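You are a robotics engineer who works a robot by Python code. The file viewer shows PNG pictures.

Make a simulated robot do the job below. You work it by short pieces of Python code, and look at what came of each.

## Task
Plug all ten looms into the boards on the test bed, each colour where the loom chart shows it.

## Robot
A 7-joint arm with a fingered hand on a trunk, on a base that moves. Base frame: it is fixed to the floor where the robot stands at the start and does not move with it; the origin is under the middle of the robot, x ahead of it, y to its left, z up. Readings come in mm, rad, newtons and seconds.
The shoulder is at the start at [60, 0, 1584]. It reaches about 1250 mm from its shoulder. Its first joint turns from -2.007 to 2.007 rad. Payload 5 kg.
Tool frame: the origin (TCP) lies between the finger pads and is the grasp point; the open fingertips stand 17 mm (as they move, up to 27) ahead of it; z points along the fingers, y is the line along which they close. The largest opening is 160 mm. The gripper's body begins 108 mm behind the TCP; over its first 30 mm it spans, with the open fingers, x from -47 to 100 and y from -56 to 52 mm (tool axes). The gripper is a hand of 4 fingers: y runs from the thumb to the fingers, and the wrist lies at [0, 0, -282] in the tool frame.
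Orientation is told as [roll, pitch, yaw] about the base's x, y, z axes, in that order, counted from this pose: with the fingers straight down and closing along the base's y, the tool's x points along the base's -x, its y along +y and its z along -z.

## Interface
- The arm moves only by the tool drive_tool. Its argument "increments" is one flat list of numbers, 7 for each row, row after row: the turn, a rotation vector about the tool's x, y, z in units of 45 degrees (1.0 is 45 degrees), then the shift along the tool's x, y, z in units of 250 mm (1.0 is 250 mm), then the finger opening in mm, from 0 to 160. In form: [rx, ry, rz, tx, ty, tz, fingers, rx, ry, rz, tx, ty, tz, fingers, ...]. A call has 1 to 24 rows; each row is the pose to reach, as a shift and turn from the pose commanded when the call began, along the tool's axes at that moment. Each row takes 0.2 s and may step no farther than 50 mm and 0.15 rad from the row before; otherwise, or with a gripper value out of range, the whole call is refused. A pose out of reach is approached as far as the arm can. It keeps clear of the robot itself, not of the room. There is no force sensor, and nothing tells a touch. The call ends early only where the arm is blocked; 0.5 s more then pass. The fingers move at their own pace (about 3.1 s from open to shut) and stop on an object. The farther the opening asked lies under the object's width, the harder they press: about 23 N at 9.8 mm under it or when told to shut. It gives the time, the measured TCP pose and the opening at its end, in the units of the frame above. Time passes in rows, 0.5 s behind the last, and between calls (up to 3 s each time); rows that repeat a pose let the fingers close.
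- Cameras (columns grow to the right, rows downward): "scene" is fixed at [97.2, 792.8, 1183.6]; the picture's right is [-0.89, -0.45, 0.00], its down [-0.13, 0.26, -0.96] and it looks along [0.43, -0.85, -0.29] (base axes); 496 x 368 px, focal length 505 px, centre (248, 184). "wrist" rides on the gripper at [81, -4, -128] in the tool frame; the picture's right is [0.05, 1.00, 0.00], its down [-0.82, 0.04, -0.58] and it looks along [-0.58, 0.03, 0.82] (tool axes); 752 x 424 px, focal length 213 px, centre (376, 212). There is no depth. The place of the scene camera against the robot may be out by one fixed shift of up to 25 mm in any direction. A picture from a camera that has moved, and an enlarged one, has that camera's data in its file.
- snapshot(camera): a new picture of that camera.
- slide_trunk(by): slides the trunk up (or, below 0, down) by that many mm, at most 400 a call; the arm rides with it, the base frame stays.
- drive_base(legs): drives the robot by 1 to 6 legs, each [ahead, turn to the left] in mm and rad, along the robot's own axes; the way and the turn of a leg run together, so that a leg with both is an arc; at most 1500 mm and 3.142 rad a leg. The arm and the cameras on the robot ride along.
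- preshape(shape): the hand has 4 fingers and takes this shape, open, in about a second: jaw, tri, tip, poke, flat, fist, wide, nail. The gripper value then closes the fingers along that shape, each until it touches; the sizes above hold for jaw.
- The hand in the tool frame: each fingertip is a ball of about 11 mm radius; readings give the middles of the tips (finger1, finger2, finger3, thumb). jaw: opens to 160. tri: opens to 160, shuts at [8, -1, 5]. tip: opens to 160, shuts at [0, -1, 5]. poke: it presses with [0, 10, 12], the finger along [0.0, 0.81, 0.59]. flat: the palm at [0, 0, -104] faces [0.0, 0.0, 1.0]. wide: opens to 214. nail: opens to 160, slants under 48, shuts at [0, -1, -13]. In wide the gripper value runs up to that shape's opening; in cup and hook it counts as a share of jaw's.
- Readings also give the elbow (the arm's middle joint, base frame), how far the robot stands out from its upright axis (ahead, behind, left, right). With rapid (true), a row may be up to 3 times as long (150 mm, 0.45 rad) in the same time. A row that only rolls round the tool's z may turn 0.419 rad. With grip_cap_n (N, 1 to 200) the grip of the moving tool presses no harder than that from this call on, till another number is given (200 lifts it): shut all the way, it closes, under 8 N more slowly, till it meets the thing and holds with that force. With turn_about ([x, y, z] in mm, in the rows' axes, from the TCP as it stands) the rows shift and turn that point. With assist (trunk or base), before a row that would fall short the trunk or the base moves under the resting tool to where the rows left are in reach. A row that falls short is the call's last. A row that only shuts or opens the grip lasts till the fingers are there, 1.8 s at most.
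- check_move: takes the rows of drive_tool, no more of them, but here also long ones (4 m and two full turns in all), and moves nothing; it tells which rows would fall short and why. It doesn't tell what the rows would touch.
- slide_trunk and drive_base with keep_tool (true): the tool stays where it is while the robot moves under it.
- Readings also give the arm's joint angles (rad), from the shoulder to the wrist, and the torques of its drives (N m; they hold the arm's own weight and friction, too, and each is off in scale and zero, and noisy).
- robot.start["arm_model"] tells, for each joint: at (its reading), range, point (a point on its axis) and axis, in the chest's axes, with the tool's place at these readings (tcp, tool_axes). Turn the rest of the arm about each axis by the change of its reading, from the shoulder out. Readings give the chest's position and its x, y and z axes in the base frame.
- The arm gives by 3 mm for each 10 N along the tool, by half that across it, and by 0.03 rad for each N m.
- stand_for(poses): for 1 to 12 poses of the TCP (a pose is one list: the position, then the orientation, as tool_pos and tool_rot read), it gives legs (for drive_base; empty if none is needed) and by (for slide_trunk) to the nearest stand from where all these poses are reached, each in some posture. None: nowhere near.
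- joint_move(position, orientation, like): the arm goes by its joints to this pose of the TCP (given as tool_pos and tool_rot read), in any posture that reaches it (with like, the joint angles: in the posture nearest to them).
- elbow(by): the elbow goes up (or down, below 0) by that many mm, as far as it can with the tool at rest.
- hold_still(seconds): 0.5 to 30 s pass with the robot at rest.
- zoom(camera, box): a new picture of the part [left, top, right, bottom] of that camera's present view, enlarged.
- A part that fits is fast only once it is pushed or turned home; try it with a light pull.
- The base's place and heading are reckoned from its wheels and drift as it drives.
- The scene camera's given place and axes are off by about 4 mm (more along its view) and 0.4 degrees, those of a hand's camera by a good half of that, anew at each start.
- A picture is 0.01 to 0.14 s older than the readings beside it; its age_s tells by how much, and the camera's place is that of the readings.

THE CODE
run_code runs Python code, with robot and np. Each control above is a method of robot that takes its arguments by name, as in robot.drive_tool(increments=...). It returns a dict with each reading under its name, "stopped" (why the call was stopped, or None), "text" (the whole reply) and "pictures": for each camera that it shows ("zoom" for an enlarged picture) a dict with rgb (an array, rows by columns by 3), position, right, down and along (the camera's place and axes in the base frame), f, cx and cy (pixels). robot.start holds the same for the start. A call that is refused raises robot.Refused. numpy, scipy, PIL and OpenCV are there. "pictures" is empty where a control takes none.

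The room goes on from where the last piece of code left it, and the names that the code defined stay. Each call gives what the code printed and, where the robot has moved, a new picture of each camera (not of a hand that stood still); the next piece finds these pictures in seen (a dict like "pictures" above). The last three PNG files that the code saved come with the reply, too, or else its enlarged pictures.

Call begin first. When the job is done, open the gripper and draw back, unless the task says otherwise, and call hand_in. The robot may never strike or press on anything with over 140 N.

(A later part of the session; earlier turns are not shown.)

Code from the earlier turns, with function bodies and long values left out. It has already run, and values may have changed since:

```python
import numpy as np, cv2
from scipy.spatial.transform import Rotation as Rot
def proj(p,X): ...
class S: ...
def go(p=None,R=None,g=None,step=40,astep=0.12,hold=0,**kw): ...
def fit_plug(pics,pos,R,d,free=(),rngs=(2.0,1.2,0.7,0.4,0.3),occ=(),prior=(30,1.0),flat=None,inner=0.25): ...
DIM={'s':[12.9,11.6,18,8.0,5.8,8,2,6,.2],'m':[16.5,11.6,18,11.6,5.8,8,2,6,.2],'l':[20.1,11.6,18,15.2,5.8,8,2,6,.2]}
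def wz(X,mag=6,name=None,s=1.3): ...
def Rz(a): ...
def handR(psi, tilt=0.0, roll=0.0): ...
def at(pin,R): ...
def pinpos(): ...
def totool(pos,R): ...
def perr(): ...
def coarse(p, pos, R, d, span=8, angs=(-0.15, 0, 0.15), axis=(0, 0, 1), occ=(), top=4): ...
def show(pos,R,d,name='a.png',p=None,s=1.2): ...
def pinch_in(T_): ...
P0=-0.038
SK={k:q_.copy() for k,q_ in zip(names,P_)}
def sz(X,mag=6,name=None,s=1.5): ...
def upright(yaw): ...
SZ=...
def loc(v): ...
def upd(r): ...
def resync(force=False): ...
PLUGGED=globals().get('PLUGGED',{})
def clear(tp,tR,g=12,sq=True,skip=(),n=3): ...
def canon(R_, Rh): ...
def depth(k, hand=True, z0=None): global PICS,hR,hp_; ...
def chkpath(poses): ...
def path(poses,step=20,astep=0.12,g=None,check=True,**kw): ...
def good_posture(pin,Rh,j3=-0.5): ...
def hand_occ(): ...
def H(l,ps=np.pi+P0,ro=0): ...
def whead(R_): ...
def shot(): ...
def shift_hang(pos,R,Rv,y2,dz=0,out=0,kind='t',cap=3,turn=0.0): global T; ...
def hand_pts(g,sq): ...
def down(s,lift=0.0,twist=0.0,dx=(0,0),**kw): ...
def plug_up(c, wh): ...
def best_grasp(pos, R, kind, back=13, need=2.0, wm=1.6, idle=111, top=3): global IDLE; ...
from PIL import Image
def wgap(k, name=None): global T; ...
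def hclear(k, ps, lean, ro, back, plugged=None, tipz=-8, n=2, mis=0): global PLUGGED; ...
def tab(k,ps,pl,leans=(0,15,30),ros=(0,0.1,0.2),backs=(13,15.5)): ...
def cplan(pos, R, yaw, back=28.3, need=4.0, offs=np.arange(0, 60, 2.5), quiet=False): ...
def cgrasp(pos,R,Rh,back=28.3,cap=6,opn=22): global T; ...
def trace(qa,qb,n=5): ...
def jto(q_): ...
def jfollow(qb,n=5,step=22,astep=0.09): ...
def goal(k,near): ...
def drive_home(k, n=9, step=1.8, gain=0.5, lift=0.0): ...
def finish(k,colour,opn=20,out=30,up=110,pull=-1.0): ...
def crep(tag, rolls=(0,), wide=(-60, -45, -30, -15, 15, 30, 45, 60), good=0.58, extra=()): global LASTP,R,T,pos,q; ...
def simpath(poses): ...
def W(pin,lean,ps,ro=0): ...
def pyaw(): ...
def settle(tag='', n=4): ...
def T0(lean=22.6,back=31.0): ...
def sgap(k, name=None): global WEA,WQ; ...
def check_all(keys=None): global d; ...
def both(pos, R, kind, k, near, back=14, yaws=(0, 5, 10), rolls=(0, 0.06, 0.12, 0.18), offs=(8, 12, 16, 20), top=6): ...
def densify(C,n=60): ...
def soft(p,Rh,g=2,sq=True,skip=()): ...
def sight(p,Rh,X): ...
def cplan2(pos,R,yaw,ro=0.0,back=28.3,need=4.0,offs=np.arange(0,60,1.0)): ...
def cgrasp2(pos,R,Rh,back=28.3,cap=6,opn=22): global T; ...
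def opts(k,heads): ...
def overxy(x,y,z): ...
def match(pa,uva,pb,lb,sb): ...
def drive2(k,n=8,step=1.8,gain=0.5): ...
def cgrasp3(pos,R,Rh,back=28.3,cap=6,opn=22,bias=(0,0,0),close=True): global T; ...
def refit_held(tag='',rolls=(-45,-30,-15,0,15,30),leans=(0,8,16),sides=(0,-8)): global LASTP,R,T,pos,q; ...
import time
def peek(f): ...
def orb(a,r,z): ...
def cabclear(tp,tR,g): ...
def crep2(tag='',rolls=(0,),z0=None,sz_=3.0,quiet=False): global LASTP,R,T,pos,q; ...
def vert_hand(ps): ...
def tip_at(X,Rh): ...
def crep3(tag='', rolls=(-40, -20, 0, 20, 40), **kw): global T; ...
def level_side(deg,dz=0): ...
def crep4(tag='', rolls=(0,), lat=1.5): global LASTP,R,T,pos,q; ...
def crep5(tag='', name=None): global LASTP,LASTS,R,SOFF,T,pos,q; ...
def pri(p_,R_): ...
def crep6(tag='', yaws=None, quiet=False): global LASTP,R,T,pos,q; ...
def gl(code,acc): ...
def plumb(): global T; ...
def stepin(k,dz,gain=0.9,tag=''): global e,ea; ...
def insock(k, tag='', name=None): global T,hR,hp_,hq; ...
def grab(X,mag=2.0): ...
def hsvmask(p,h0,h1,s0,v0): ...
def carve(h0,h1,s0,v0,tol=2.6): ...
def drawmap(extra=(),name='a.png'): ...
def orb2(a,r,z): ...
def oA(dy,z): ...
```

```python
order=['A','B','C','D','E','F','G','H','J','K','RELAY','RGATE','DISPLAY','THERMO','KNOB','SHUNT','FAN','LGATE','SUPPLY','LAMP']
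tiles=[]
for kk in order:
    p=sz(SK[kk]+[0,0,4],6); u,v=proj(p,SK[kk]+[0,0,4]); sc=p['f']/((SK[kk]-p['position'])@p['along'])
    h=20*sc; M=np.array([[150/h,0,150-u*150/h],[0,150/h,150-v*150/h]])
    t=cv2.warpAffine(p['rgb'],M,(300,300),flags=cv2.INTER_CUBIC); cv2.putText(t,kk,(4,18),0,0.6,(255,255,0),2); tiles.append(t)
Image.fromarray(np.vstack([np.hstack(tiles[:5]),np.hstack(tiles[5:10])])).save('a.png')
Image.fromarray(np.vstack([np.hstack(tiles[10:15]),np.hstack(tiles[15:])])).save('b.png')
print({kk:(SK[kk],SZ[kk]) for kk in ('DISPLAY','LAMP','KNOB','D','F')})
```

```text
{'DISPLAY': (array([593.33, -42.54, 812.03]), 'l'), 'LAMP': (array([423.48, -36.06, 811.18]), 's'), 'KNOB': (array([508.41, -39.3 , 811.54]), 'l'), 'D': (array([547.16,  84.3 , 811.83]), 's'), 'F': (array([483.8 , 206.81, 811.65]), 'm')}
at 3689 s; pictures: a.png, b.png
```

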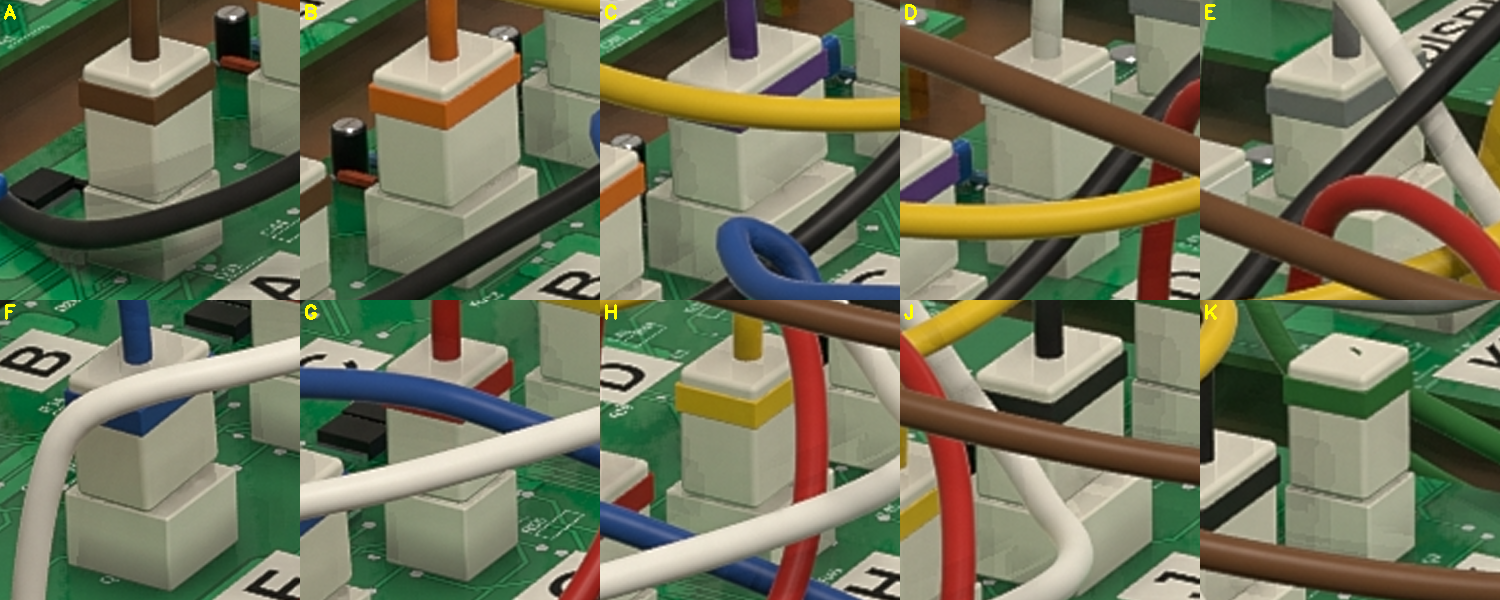

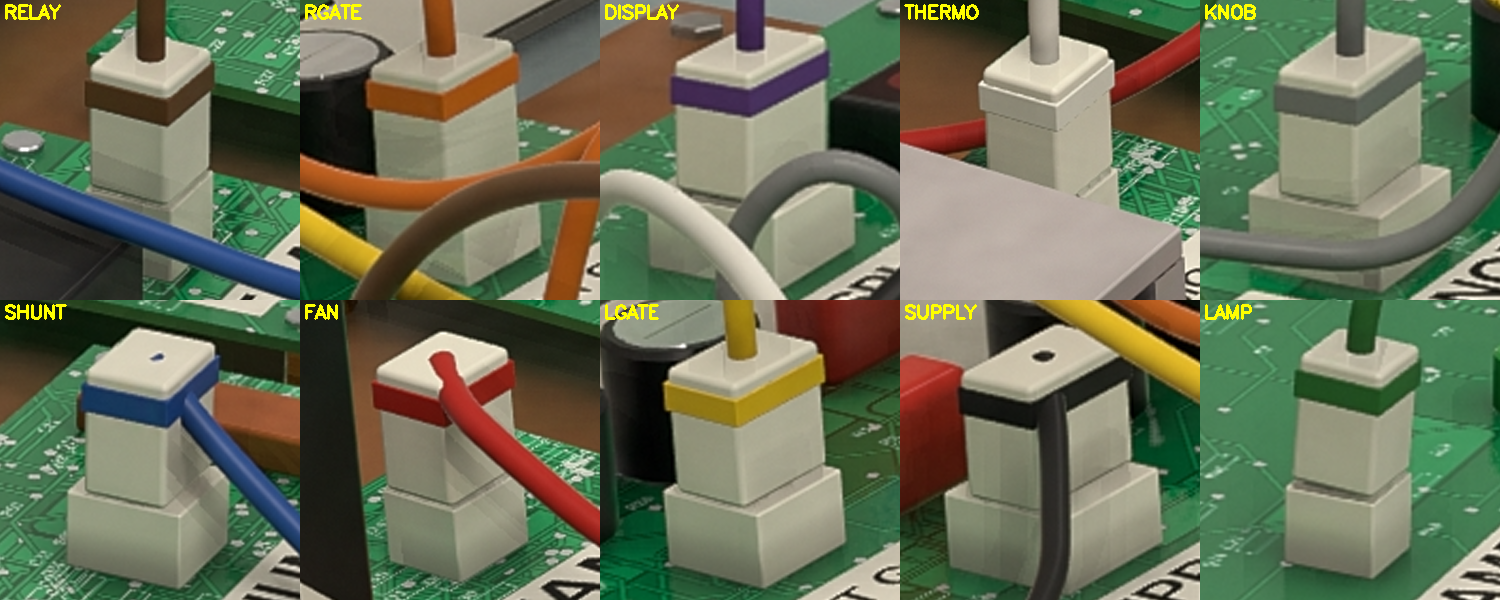

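```python
print(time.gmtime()[3:6])
path([W([470,120,1070],6,358)],step=20)
print(good_posture([400,-36,1060],H(10)))
k='LAMP'; d=np.array(DIM['s'],float)
print(pinpos(),S.r['joint angles'])
path([W([385,-36,930],15,178)],step=14)
wz(SK['LAMP']+[20,0,30],2.5,'a.png'); wz(SK['LAMP']+[0,0,4],6,'b.png'); sz(np.array([440,-10,860.]),3.5,'c.png')
```

```text
(7, 42, 32)
want [-0.37  0.61 -0.5   2.31 -1.93 -0.3   0.4 ]
joint move None [ 0.07  0.87 -0.31] [-0.421, 0.614, -0.529, 2.306, -1.911, -0.312, 0.389]
resync [ 0.07  0.87 -0.31] [-2.12 -3.33  2.52]
True
[ 400.08  -35.93 1060.46] [-0.421, 0.614, -0.529, 2.306, -1.911, -0.312, 0.389]
at 3700 s; pictures: scene, wrist, a.png, b.png, c.png
```

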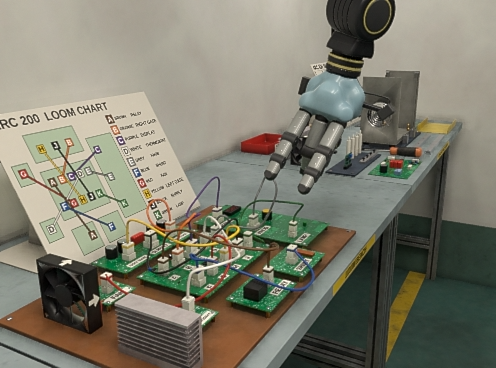

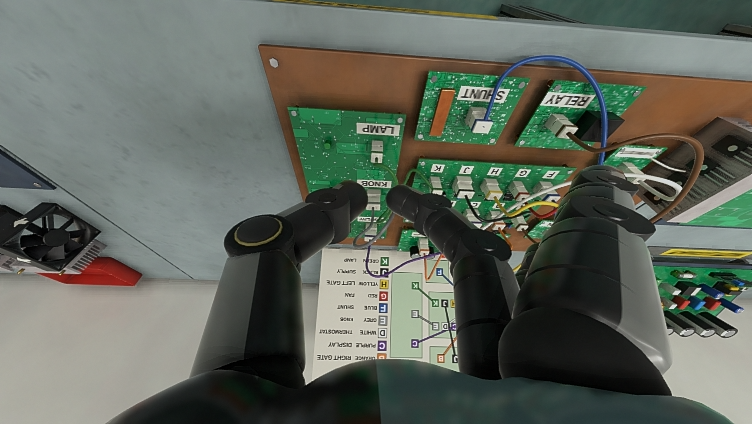

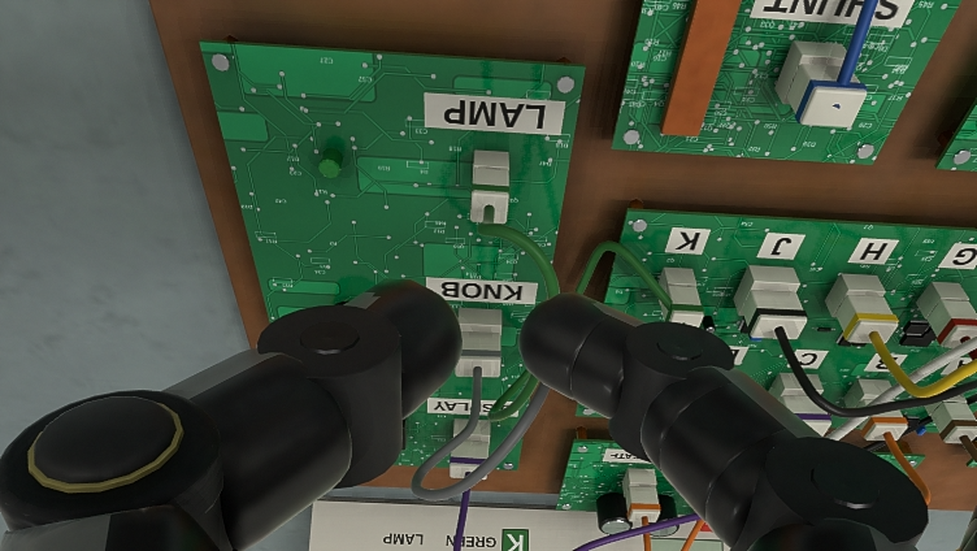

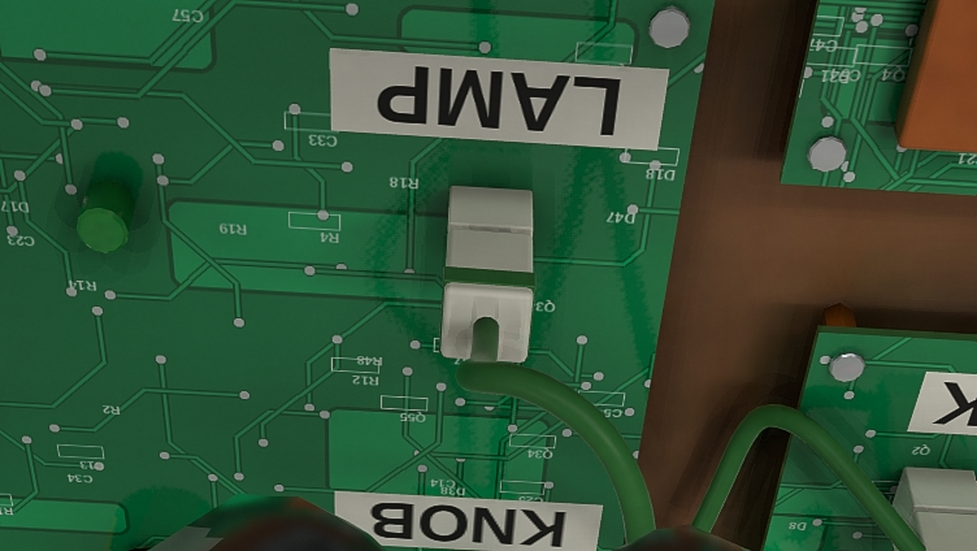

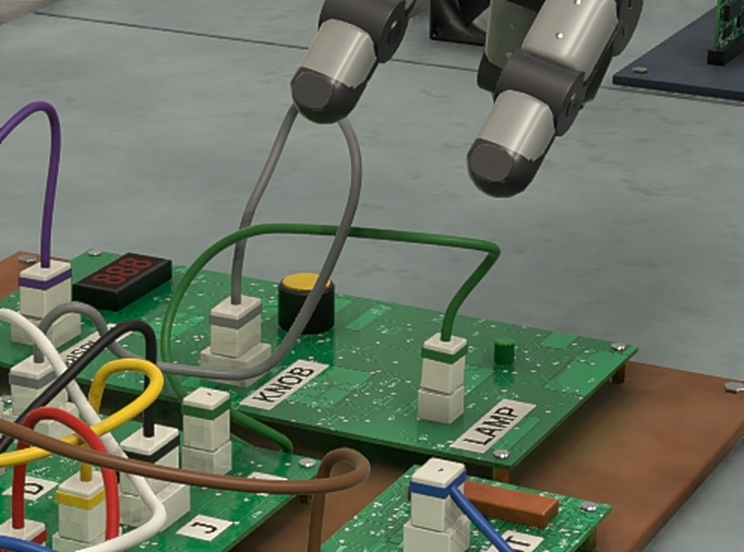

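```python
IDLE=108
for ps_ in (178,195,205,215,230):
    print(ps_,hclear('LAMP',ps_,15,0.0,29,n=3))
IDLE=None
for ps_ in (205,215):
    Rh=handR(np.radians(ps_),-np.radians(15),0); pin=SK['LAMP']+[0,0,29.5]
    for bk in (45,20,0):
        tp=at(pin+np.array([np.cos(np.radians(ps_-10)),np.sin(np.radians(ps_-10)),0])*bk+[0,0,3],Rh); print(ps_,bk,clear(tp,Rh,g=16,sq=False,skip=('LAMPplug',)),soft(tp,Rh,g=16,sq=False))
    for sx in (30,-30): print('   idle',at(pin,Rh)+Rh@np.array([sx,108,-2.]),at(pin,Rh)+Rh@np.array([sx,125,-15.]))
```

```text
178 [(0.1, 'f2', 'LAMPplug'), (4.6, 'idle+30', 'SHUNTplug'), (18.7, 'idle+30', 'SHUNT')]
195 [(0.0, 'f2', 'LAMPplug'), (1.3, 'idle+30', 'SHUNTplug'), (17.5, 'idle+30', 'SHUNT')]
205 [(-0.2, 'f2', 'LAMPplug'), (16.5, 'idle+30', 'SHUNTplug'), (22.9, 'idle+30', 'bar')]
215 [(-0.4, 'f2', 'LAMPplug'), (14.7, 'idle-30', 'SHUNTplug'), (25.3, 'f2nail', 'lampb')]
230 [(-0.4, 'f2', 'LAMPplug'), (19.2, 'idle-30', 'SHUNTplug'), (25.3, 'f2nail', 'lampb')]
205 45 [(28.9, 'thnail', 'lampb'), (36.7, 'thnail', 'LAMP'), (38.6, 'thnail', 'led')] [(27, 'th', 'green'), (39, 'idle-30', 'blue'), (113, 'idle-30', 'black')]
205 20 [(24.9, 'th', 'LAMP'), (28.8, 'f2nail', 'lampb'), (30.4, 'idle-30', 'SHUNTplug')] [(9, 'f2', 'green'), (32, 'idle-30', 'blue'), (88, 'idle-30', 'black')]
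205 0 [(20.3, 'f2nail', 'LAMP'), (28.8, 'f2nail', 'lampb'), (31.1, 'idle-30', 'SHUNTplug')] [(2, 'f2', 'green'), (33, 'idle+30', 'blue'), (69, 'idle-30', 'black')]
   idle [349.93  48.8  839.68] [339.7   62.79 852.23]
   idle [402.46  73.3  855.21] [392.22  87.28 867.76]
215 45 [(28.9, 'thnail', 'lampb'), (33.0, 'thnail', 'led'), (37.1, 'thnail', 'LAMP')] [(28, 'th', 'green'), (51, 'idle-30', 'blue'), (133, 'idle-30', 'black')]
215 20 [(25.4, 'th', 'LAMP'), (28.8, 'f2nail', 'lampb'), (32.0, 'thnail', 'led')] [(10, 'f2', 'green'), (38, 'idle-30', 'blue'), (109, 'idle-30', 'black')]
215 0 [(20.0, 'f2nail', 'LAMP'), (28.8, 'f2nail', 'lampb'), (30.5, 'idle-30', 'SHUNTplug')] [(0, 'f2', 'green'), (32, 'idle-30', 'blue'), (89, 'idle-30', 'black')]
   idle [336.31  34.74 839.68] [323.81  46.74 852.23]
   idle [383.79  67.99 855.21] [371.28  79.98 867.76]
at 3700 s; pictures: none, as the robot has not moved
```

```python
Rh=handR(np.radians(207),-np.radians(15),0); u_=np.array([np.cos(np.radians(192)),np.sin(np.radians(192)),0]); pin=SK['LAMP']+[-1,0,30]
path([(at(pin+u_*60+[0,0,60],Rh),Rh),(at(pin+u_*55+[0,0,6],Rh),Rh),(at(pin+u_*22+[0,0,4],Rh),Rh)],step=8,astep=0.06,g=22)
upd(robot.hold_still(seconds=0.6))
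def fit_in(k,name=None):
    pw_=wz(SK[k]+[0,0,6],6); occ=hand_occ(); Rw=canon(upright(P0),S.cR)
    st=coarse(pw_,SK[k].copy(),Rw,d,7,(0,),occ=occ,top=3); res=[]
    for s_ in st:
        res.append(fit_plug([pw_],s_[1],s_[2],d,rngs=(1.5,1,0.6,0.4,0.3),occ=occ,prior=(4,0.1),zmin=s_[1][2]-0.5))
    P1,R1,_,q_=max(res,key=lambda r:r[3])
    print(k,P1-SK[k],'tilt',np.degrees(Rot.from_matrix(R1@Rw.T).as_rotvec()).round(1),'q %.2f'%q_)
    if name: show(P1,R1,d,name,p=pw_)
    return P1,R1,q_
pos,R,q=fit_in('LAMP','a.png'); sz(np.array([415,-10,850.]),3.5,'c.png')
```

```text
LAMP [ 0.75 -0.35 -0.16] tilt [ 0.6 -3.6 -0.4] q 0.88
at 3705 s; pictures: scene, wrist, a.png, c.png
```

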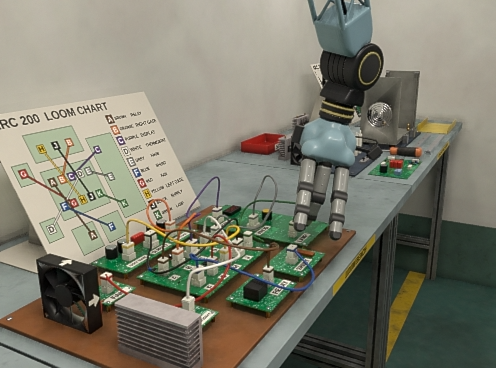

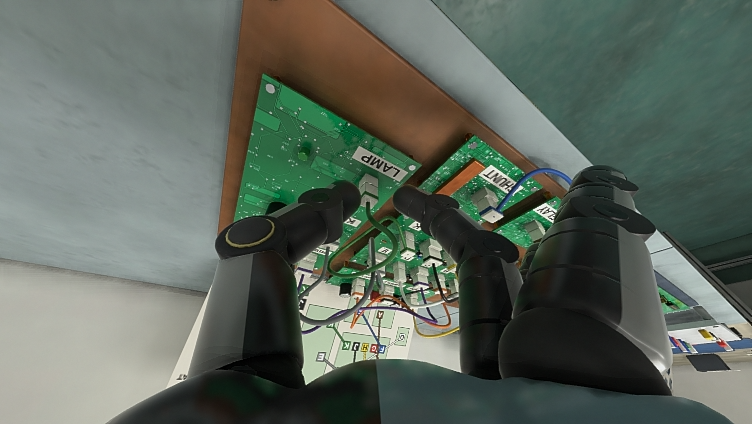

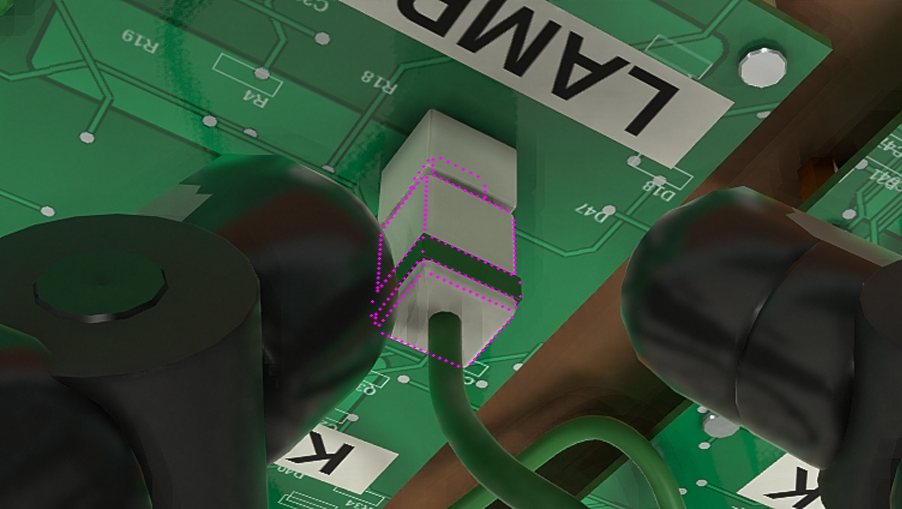

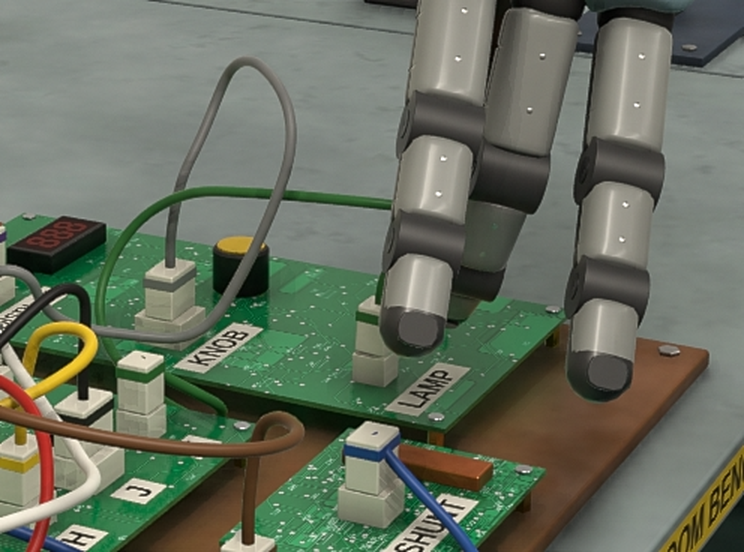

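```python
def pin_of(pos,R,back=29.2): return pos-back*R[:,2]
go(at(pin_of(pos,R)+u_*8+[0,0,2],Rh),Rh,step=4,quiet=True,skip=('LAMPplug',))
go(at(pin_of(pos,R)+[0,0,1],Rh),Rh,step=3,quiet=True,skip=('LAMPplug',)); upd(robot.hold_still(seconds=0.5))
pos,R,q=fit_in('LAMP','a.png'); print(pinch_in(totool(pos,R)))
sz(np.array([415,-10,850.]),3.5,'c.png')
```

```text
LAMP [-0.79 -0.7   2.56] tilt [ 0.5 -3.7 -0.3] q 0.93
[ -1.47   0.36 -27.38]
at 3708 s; pictures: scene, wrist, a.png, c.png
```

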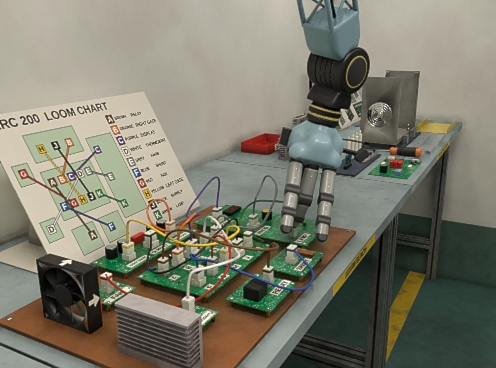

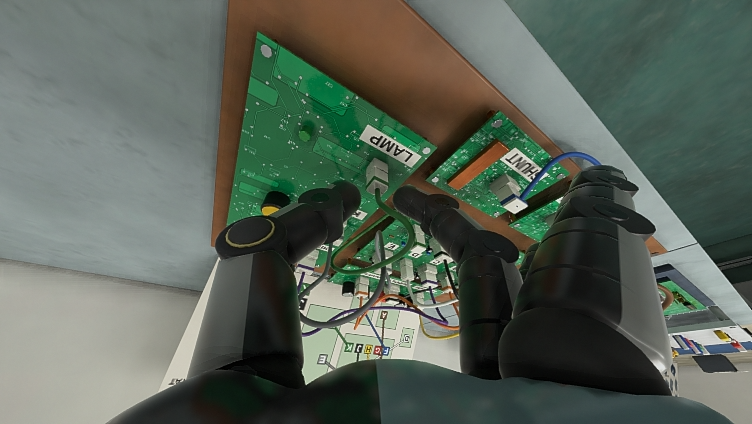

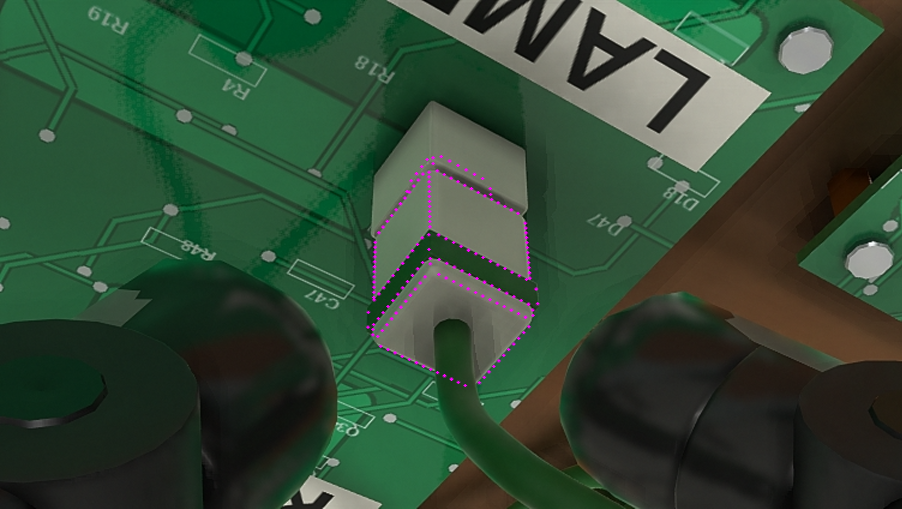

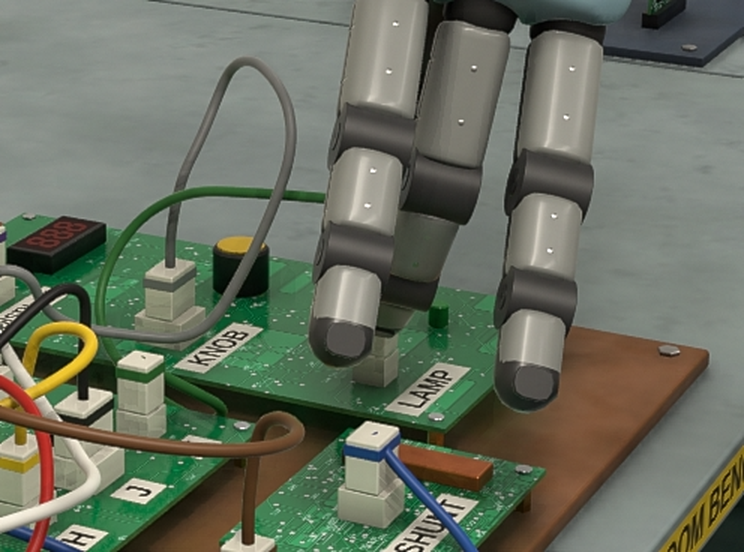

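```python
err=pin_of(pos,R,28.0)-pinpos(); print(err)
go(S.cp+err*[0.7,0.7,1],Rh,step=2,quiet=True,skip=('LAMPplug',)); upd(robot.hold_still(seconds=0.5))
G0=perr()[0]
go(g=9,hold=3,quiet=True,skip=('LAMPplug',))
go(g=0,hold=8,grip_cap_n=4,quiet=True,skip=('LAMPplug',),contact=True)
pos,R,q=fit_in('LAMP','a.png'); T=totool(pos,R); print(pinch_in(T),S.g,S.r['fingertips'],perr()[0]-G0)
sz(np.array([415,-10,850.]),3.5,'c.png')
```

```text
[-1.52 -0.3   0.52]
LAMP [-1.04 -0.4   1.26] tilt [ 0.5 -3.  -0.5] q 0.96
[ -0.46  -0.18 -29.27] 0.0 [[30.5, 104.6, -1.6], [-0.1, 10.9, 6.3], [-30.1, 105.9, -1.6], [0.4, -13.5, 4.2]] [-0.11  0.    1.3 ]
at 3713 s; pictures: scene, wrist, a.png, c.png
```

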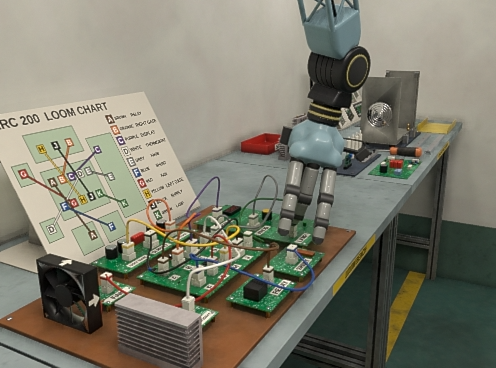

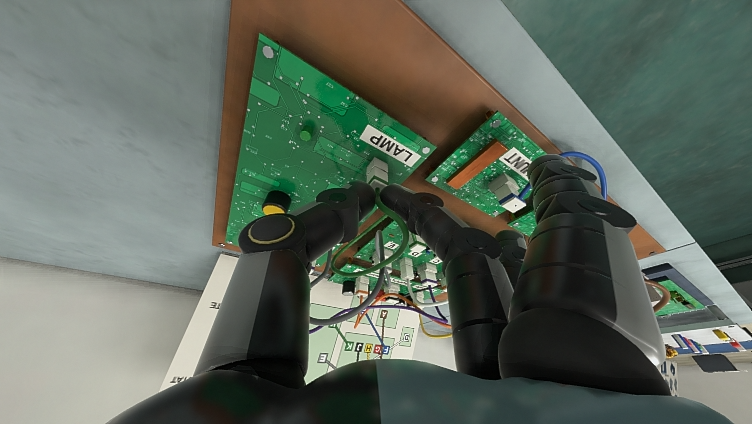

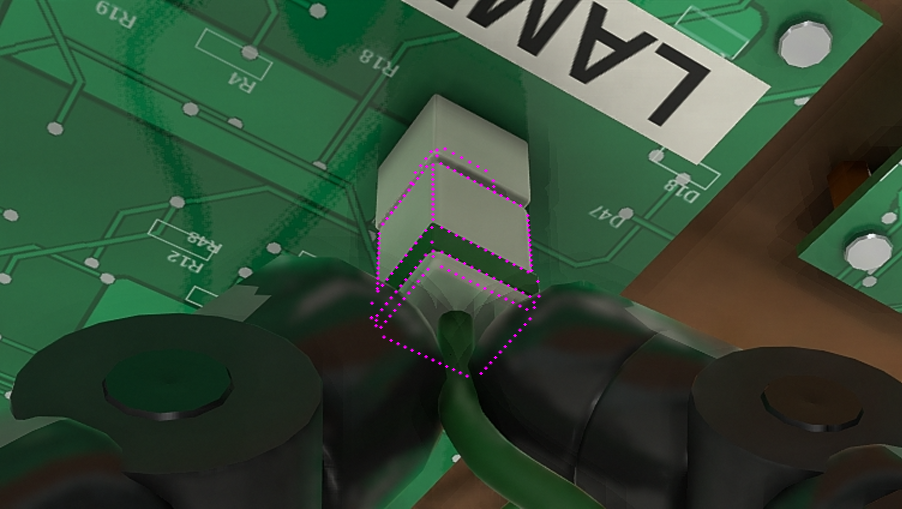

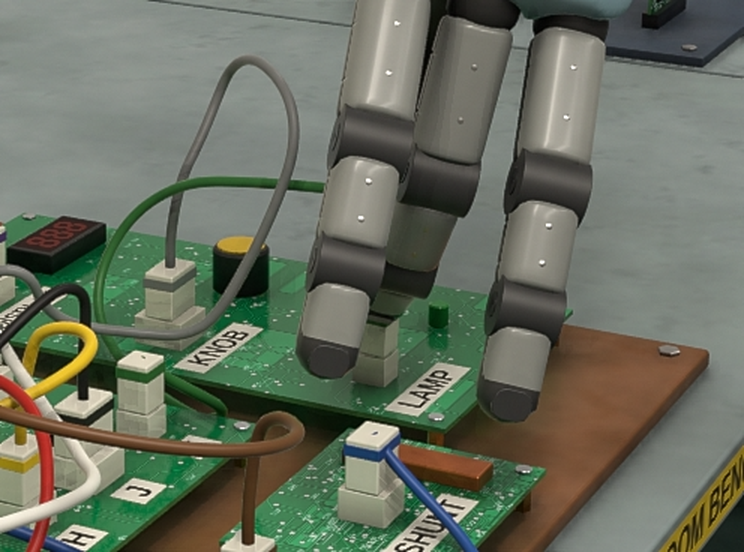

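```python
_clear0=clear
def dn(s,dx=(0,0)):
    go(S.cp+loc([dx[0],dx[1],-s]),S.cR,step=1.0,quiet=True,contact=True,skip=('LAMPplug',)); upd(robot.hold_still(seconds=0.5))
for i,(s_,dx_) in enumerate(((1.0,(1.3,0.2)),(1.3,None),(1.3,None),(1.2,None))):
    if dx_ is None: dx_=np.clip(-(Rz(-P0)@(-R[:,2]))[:2]*27*0.6,-1,1)
    dn(s_,dx_); pos,R,q=fit_in('LAMP','a.png'); print('   ',depth('LAMP',hand=False),pinch_in(totool(pos,R)),perr()[0]-G0)
    if (perr()[0]-G0)[2]>5: break
sz(SK['LAMP']+[0,0,8],6,'c.png')
```

```text
LAMP [-0.41 -0.72  0.62] tilt [-0.8 -1.8 -0.6] q 0.97
    (np.float64(-7.75), np.float64(2.15)) [ -0.5   -0.34 -28.88] [-0.59  1.14  1.1 ]
LAMP [ 0.   -0.51 -0.73] tilt [ 0.4 -1.6 -0.7] q 0.94
    (np.float64(-7.75), np.float64(2.17)) [ -0.52  -0.17 -28.93] [-0.99  0.86  2.4 ]
LAMP [ 0.06 -0.68 -2.25] tilt [-1.   0.1 -1.4] q 0.98
    (np.float64(-8.5), np.float64(2.19)) [ -0.05  -0.62 -29.15] [-1.35  1.14  3.2 ]
LAMP [-0.09 -1.14 -3.05] tilt [-1.4 -0.1 -1.5] q 0.98
    (np.float64(-8.5), np.float64(2.17)) [ -0.25  -0.62 -28.75] [-1.31  1.52  4.  ]
at 3717 s; pictures: scene, wrist, a.png, c.png
```

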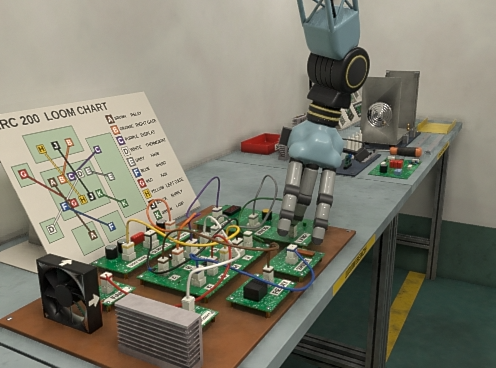

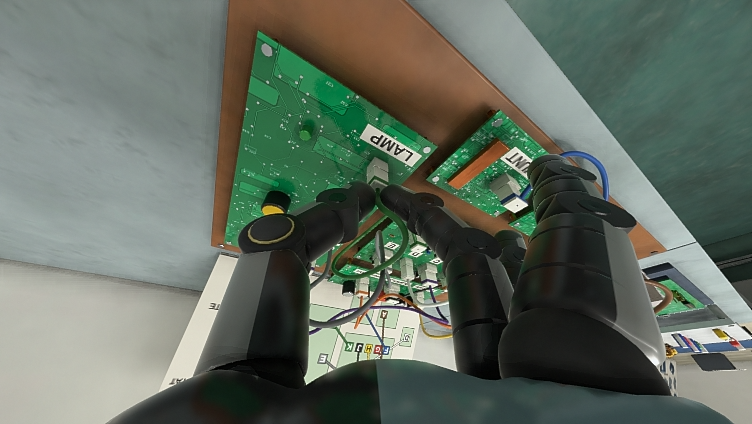

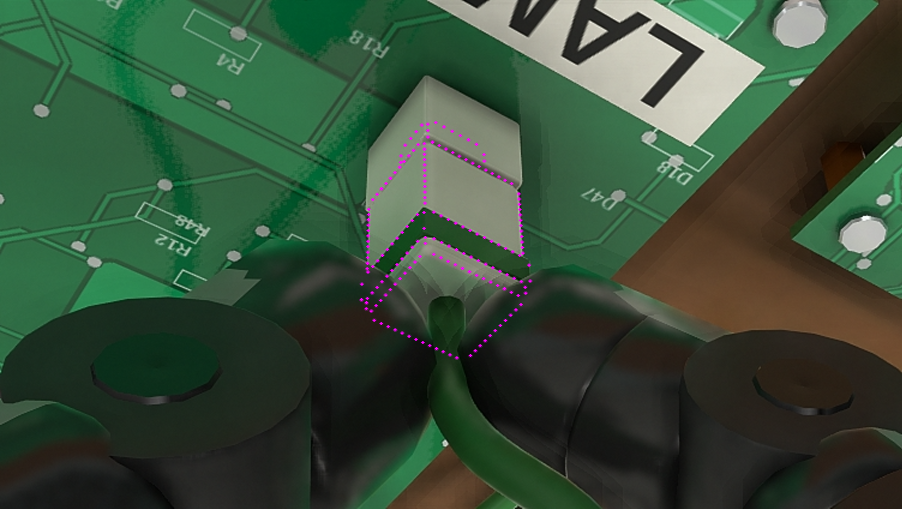

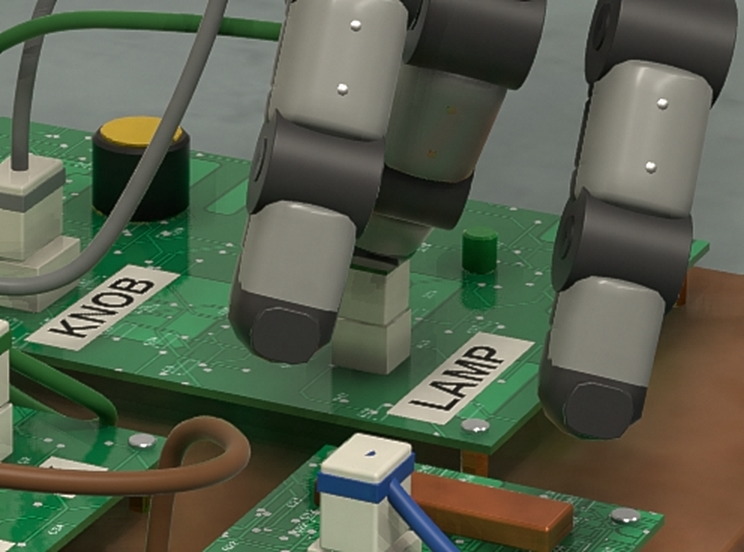

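```python
dn(0.8,(0,-0.4)); print(depth('LAMP',hand=False),perr()[0]-G0)
dn(-4.2); print(depth('LAMP',hand=False),perr()[0]-G0)
go(g=22,hold=6,quiet=True,contact=True,skip=('LAMPplug',)); resync()
go(S.cp+u_*10+[0,0,4],S.cR,step=4,quiet=True,skip=('LAMPplug',))
go(S.cp+u_*38+[0,0,4],S.cR,step=6,quiet=True)
print(depth('LAMP',hand=False),S.r['fingertips'])
sz(np.array([400,10,850.]),3.0,'c.png')
```

```text
(np.float64(-8.5), np.float64(2.14)) [-1.1   1.72  4.2 ]
(np.float64(-8.5), np.float64(2.24)) [-1.32  0.42  1.8 ]
(np.float64(-8.5), np.float64(2.36)) [[29.7, 124.5, -14.5], [0.3, 21.3, 6.4], [-29.3, 123.7, -14.5], [-0.5, -24.3, 5.2]]
at 3725 s; pictures: scene, wrist, c.png
```

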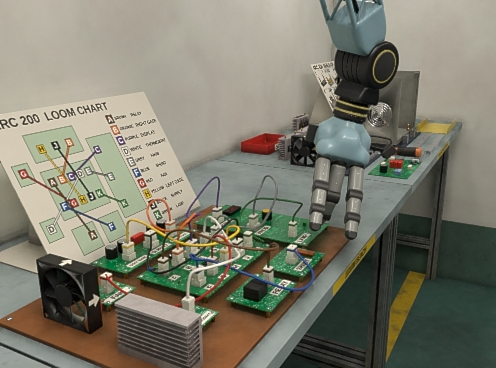

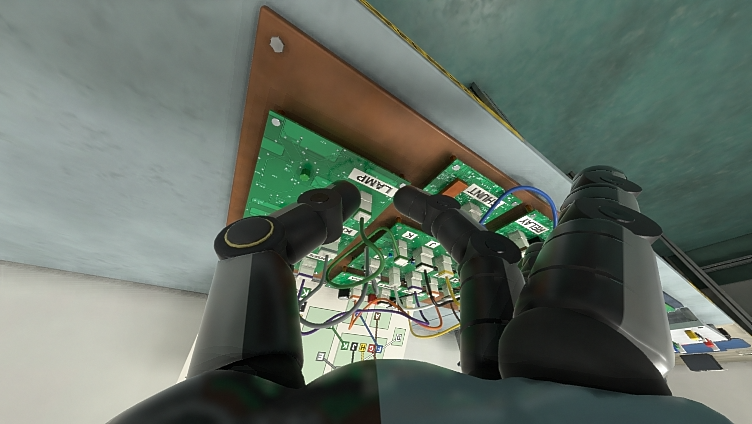

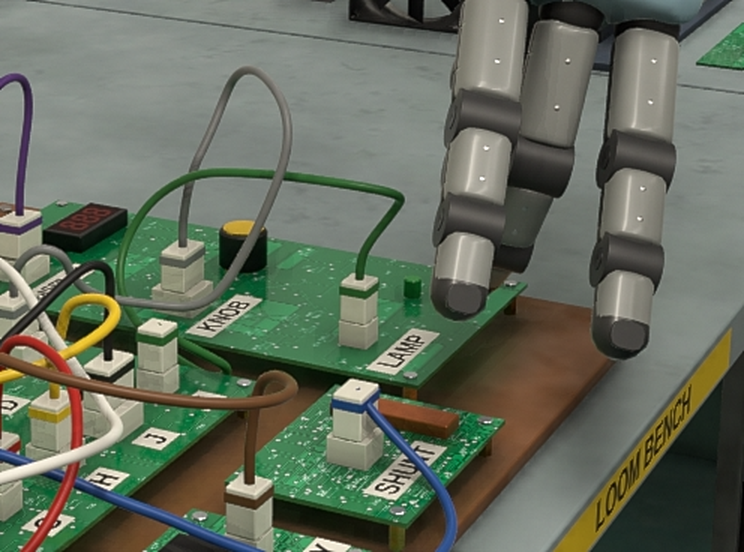

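```python
go(S.cp+u_*10+[0,0,110],S.cR,step=14,quiet=True)
def tile(p,kk,hw=17):
    X=SK[kk]+[0,0,3]; u,v=proj(p,X); sc=p['f']/((X-p['position'])@p['along'])
    up=proj(p,X+[0,0,5])-np.array([u,v]); a=np.arctan2(up[0],-up[1]); s=150/(hw*sc)
    M=cv2.getRotationMatrix2D((float(u),float(v)),float(np.degrees(a)),s); M[:,2]+=[150-u,150-v]
    t=cv2.warpAffine(p['rgb'],M,(300,300),flags=cv2.INTER_CUBIC); t=np.clip(t*1.25,0,255).astype(np.uint8); cv2.putText(t,kk,(4,18),0,0.6,(255,255,0),2); return t
TL={}
views_=[((470,-10,985),['DISPLAY','KNOB','LAMP','E','K']),((480,110,975),['D','J','C','H','SHUNT']),((480,200,975),['F','G','B','A','THERMO'])]
poses=[W(v_,40,178) for v_,_ in views_]
simpath([W([400,-20,1000],25,190)]+poses); print(chkpath([W([400,-20,1000],25,190)]+poses)[:120])
path([W([400,-20,1000],25,190)],step=16,astep=0.08)
for (v_,ks),ps_ in zip(views_,poses):
    path([ps_],step=16,astep=0.08); upd(robot.hold_still(seconds=0.6))
    for kk in ks: TL[kk]=tile(wz(SK[kk]+[0,0,3],6),kk)
Image.fromarray(np.vstack([np.hstack([TL[kk] for kk in ks]) for _,ks in views_])).save('a.png')
```

```text
[ 400.  -20. 1000.] [-0.5   0.85 -0.65  2.43 -0.82 -0.69 -0.8 ] 
   [470. -10. 985.] [-0.6   1.   -0.63  2.39 -0.32 -0.87 -0.84] 
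   [480. 110. 975.] [-0.83  1.   -0.58  2.32 -0.12 -0.7  -0.79] 
   [480. 200. 975.] [-0.98  0.99 -0.56  2.25  0.03 -0.55 -0.8 ] 
every row is in reach
fingertips at the last pose, as now bent (base frame): [[442.0, 329.0, 974.0], [476.0, 226.0, 976.
at 3735 s; pictures: scene, wrist, a.png
```

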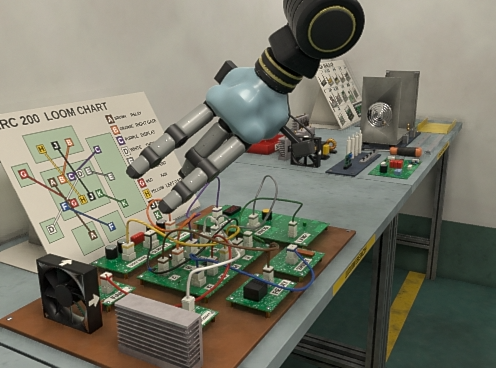

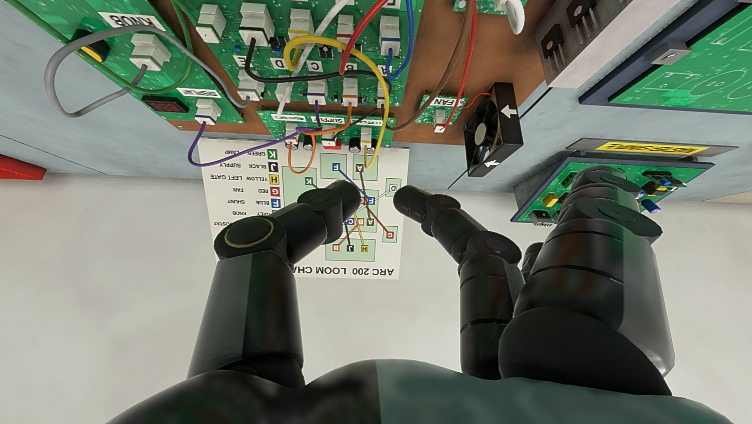

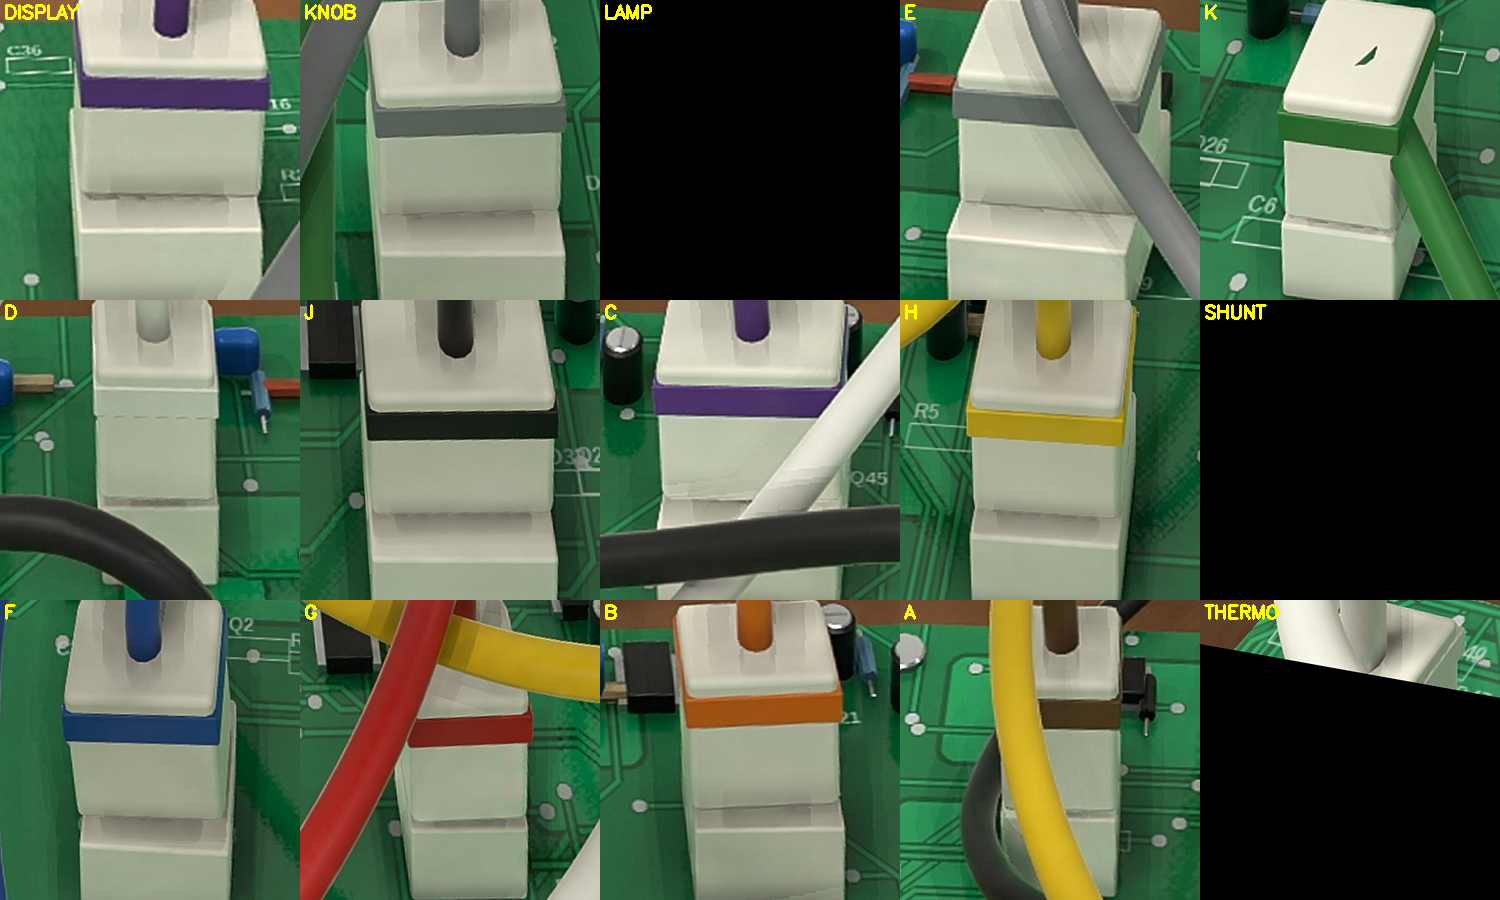

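```python
def face(p,kk,res=0.1):
    t=DIM[SZ[kk]][1]/2; ys=np.arange(13,-13,-res); zs=np.arange(24,-22,-res); Y,Z=np.meshgrid(ys,zs)
    L=np.stack([np.full_like(Y,-t),Y,Z],-1)@Rz(P0).T+SK[kk]; uv=proj(p,L).astype(np.float32)
    im=cv2.remap(p['rgb'],uv[...,0],uv[...,1],cv2.INTER_CUBIC); r_=Rz(-P0)@(p['position']-SK[kk]); return im,zs,r_[2]/(-r_[0]-t)
FC={}
def look(v_,ks,le=30):
    path([W(v_,le,178)],step=16,astep=0.08); upd(robot.hold_still(seconds=0.6))
    for kk in ks: FC[kk]=face(wz(SK[kk]+[0,0,3],6),kk)
look((470,205,975),['F','B','THERMO','LGATE','FAN','G'])
look((470,115,975),['H','J','C','D','SUPPLY','A'])
look((470,30,985),['E','K','RGATE'])
look((490,-40,990),['DISPLAY','KNOB'])
def sheet(ks):
    out=[]
    for kk in ks:
        im=np.clip(FC[kk][0]*1.25,0,255).astype(np.uint8).copy(); cv2.putText(im,'%s %s %.2f'%(kk,SZ[kk],FC[kk][2]),(4,16),0,0.5,(255,255,0),2)
        for z in (16,12,0): cv2.line(im,(0,int((24-z)*10)),(14,int((24-z)*10)),(255,0,255),1)
        out.append(im)
    return np.hstack(out)
Image.fromarray(sheet(['DISPLAY','KNOB','E','J','C','SUPPLY'])).save('a.png')
Image.fromarray(sheet(['F','B','H','LGATE','RGATE'])).save('b.png')
Image.fromarray(sheet(['A','D','G','K','THERMO','FAN'])).save('c.png')
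```

```text
at 3743 s; pictures: scene, wrist, a.png, b.png, c.png
```

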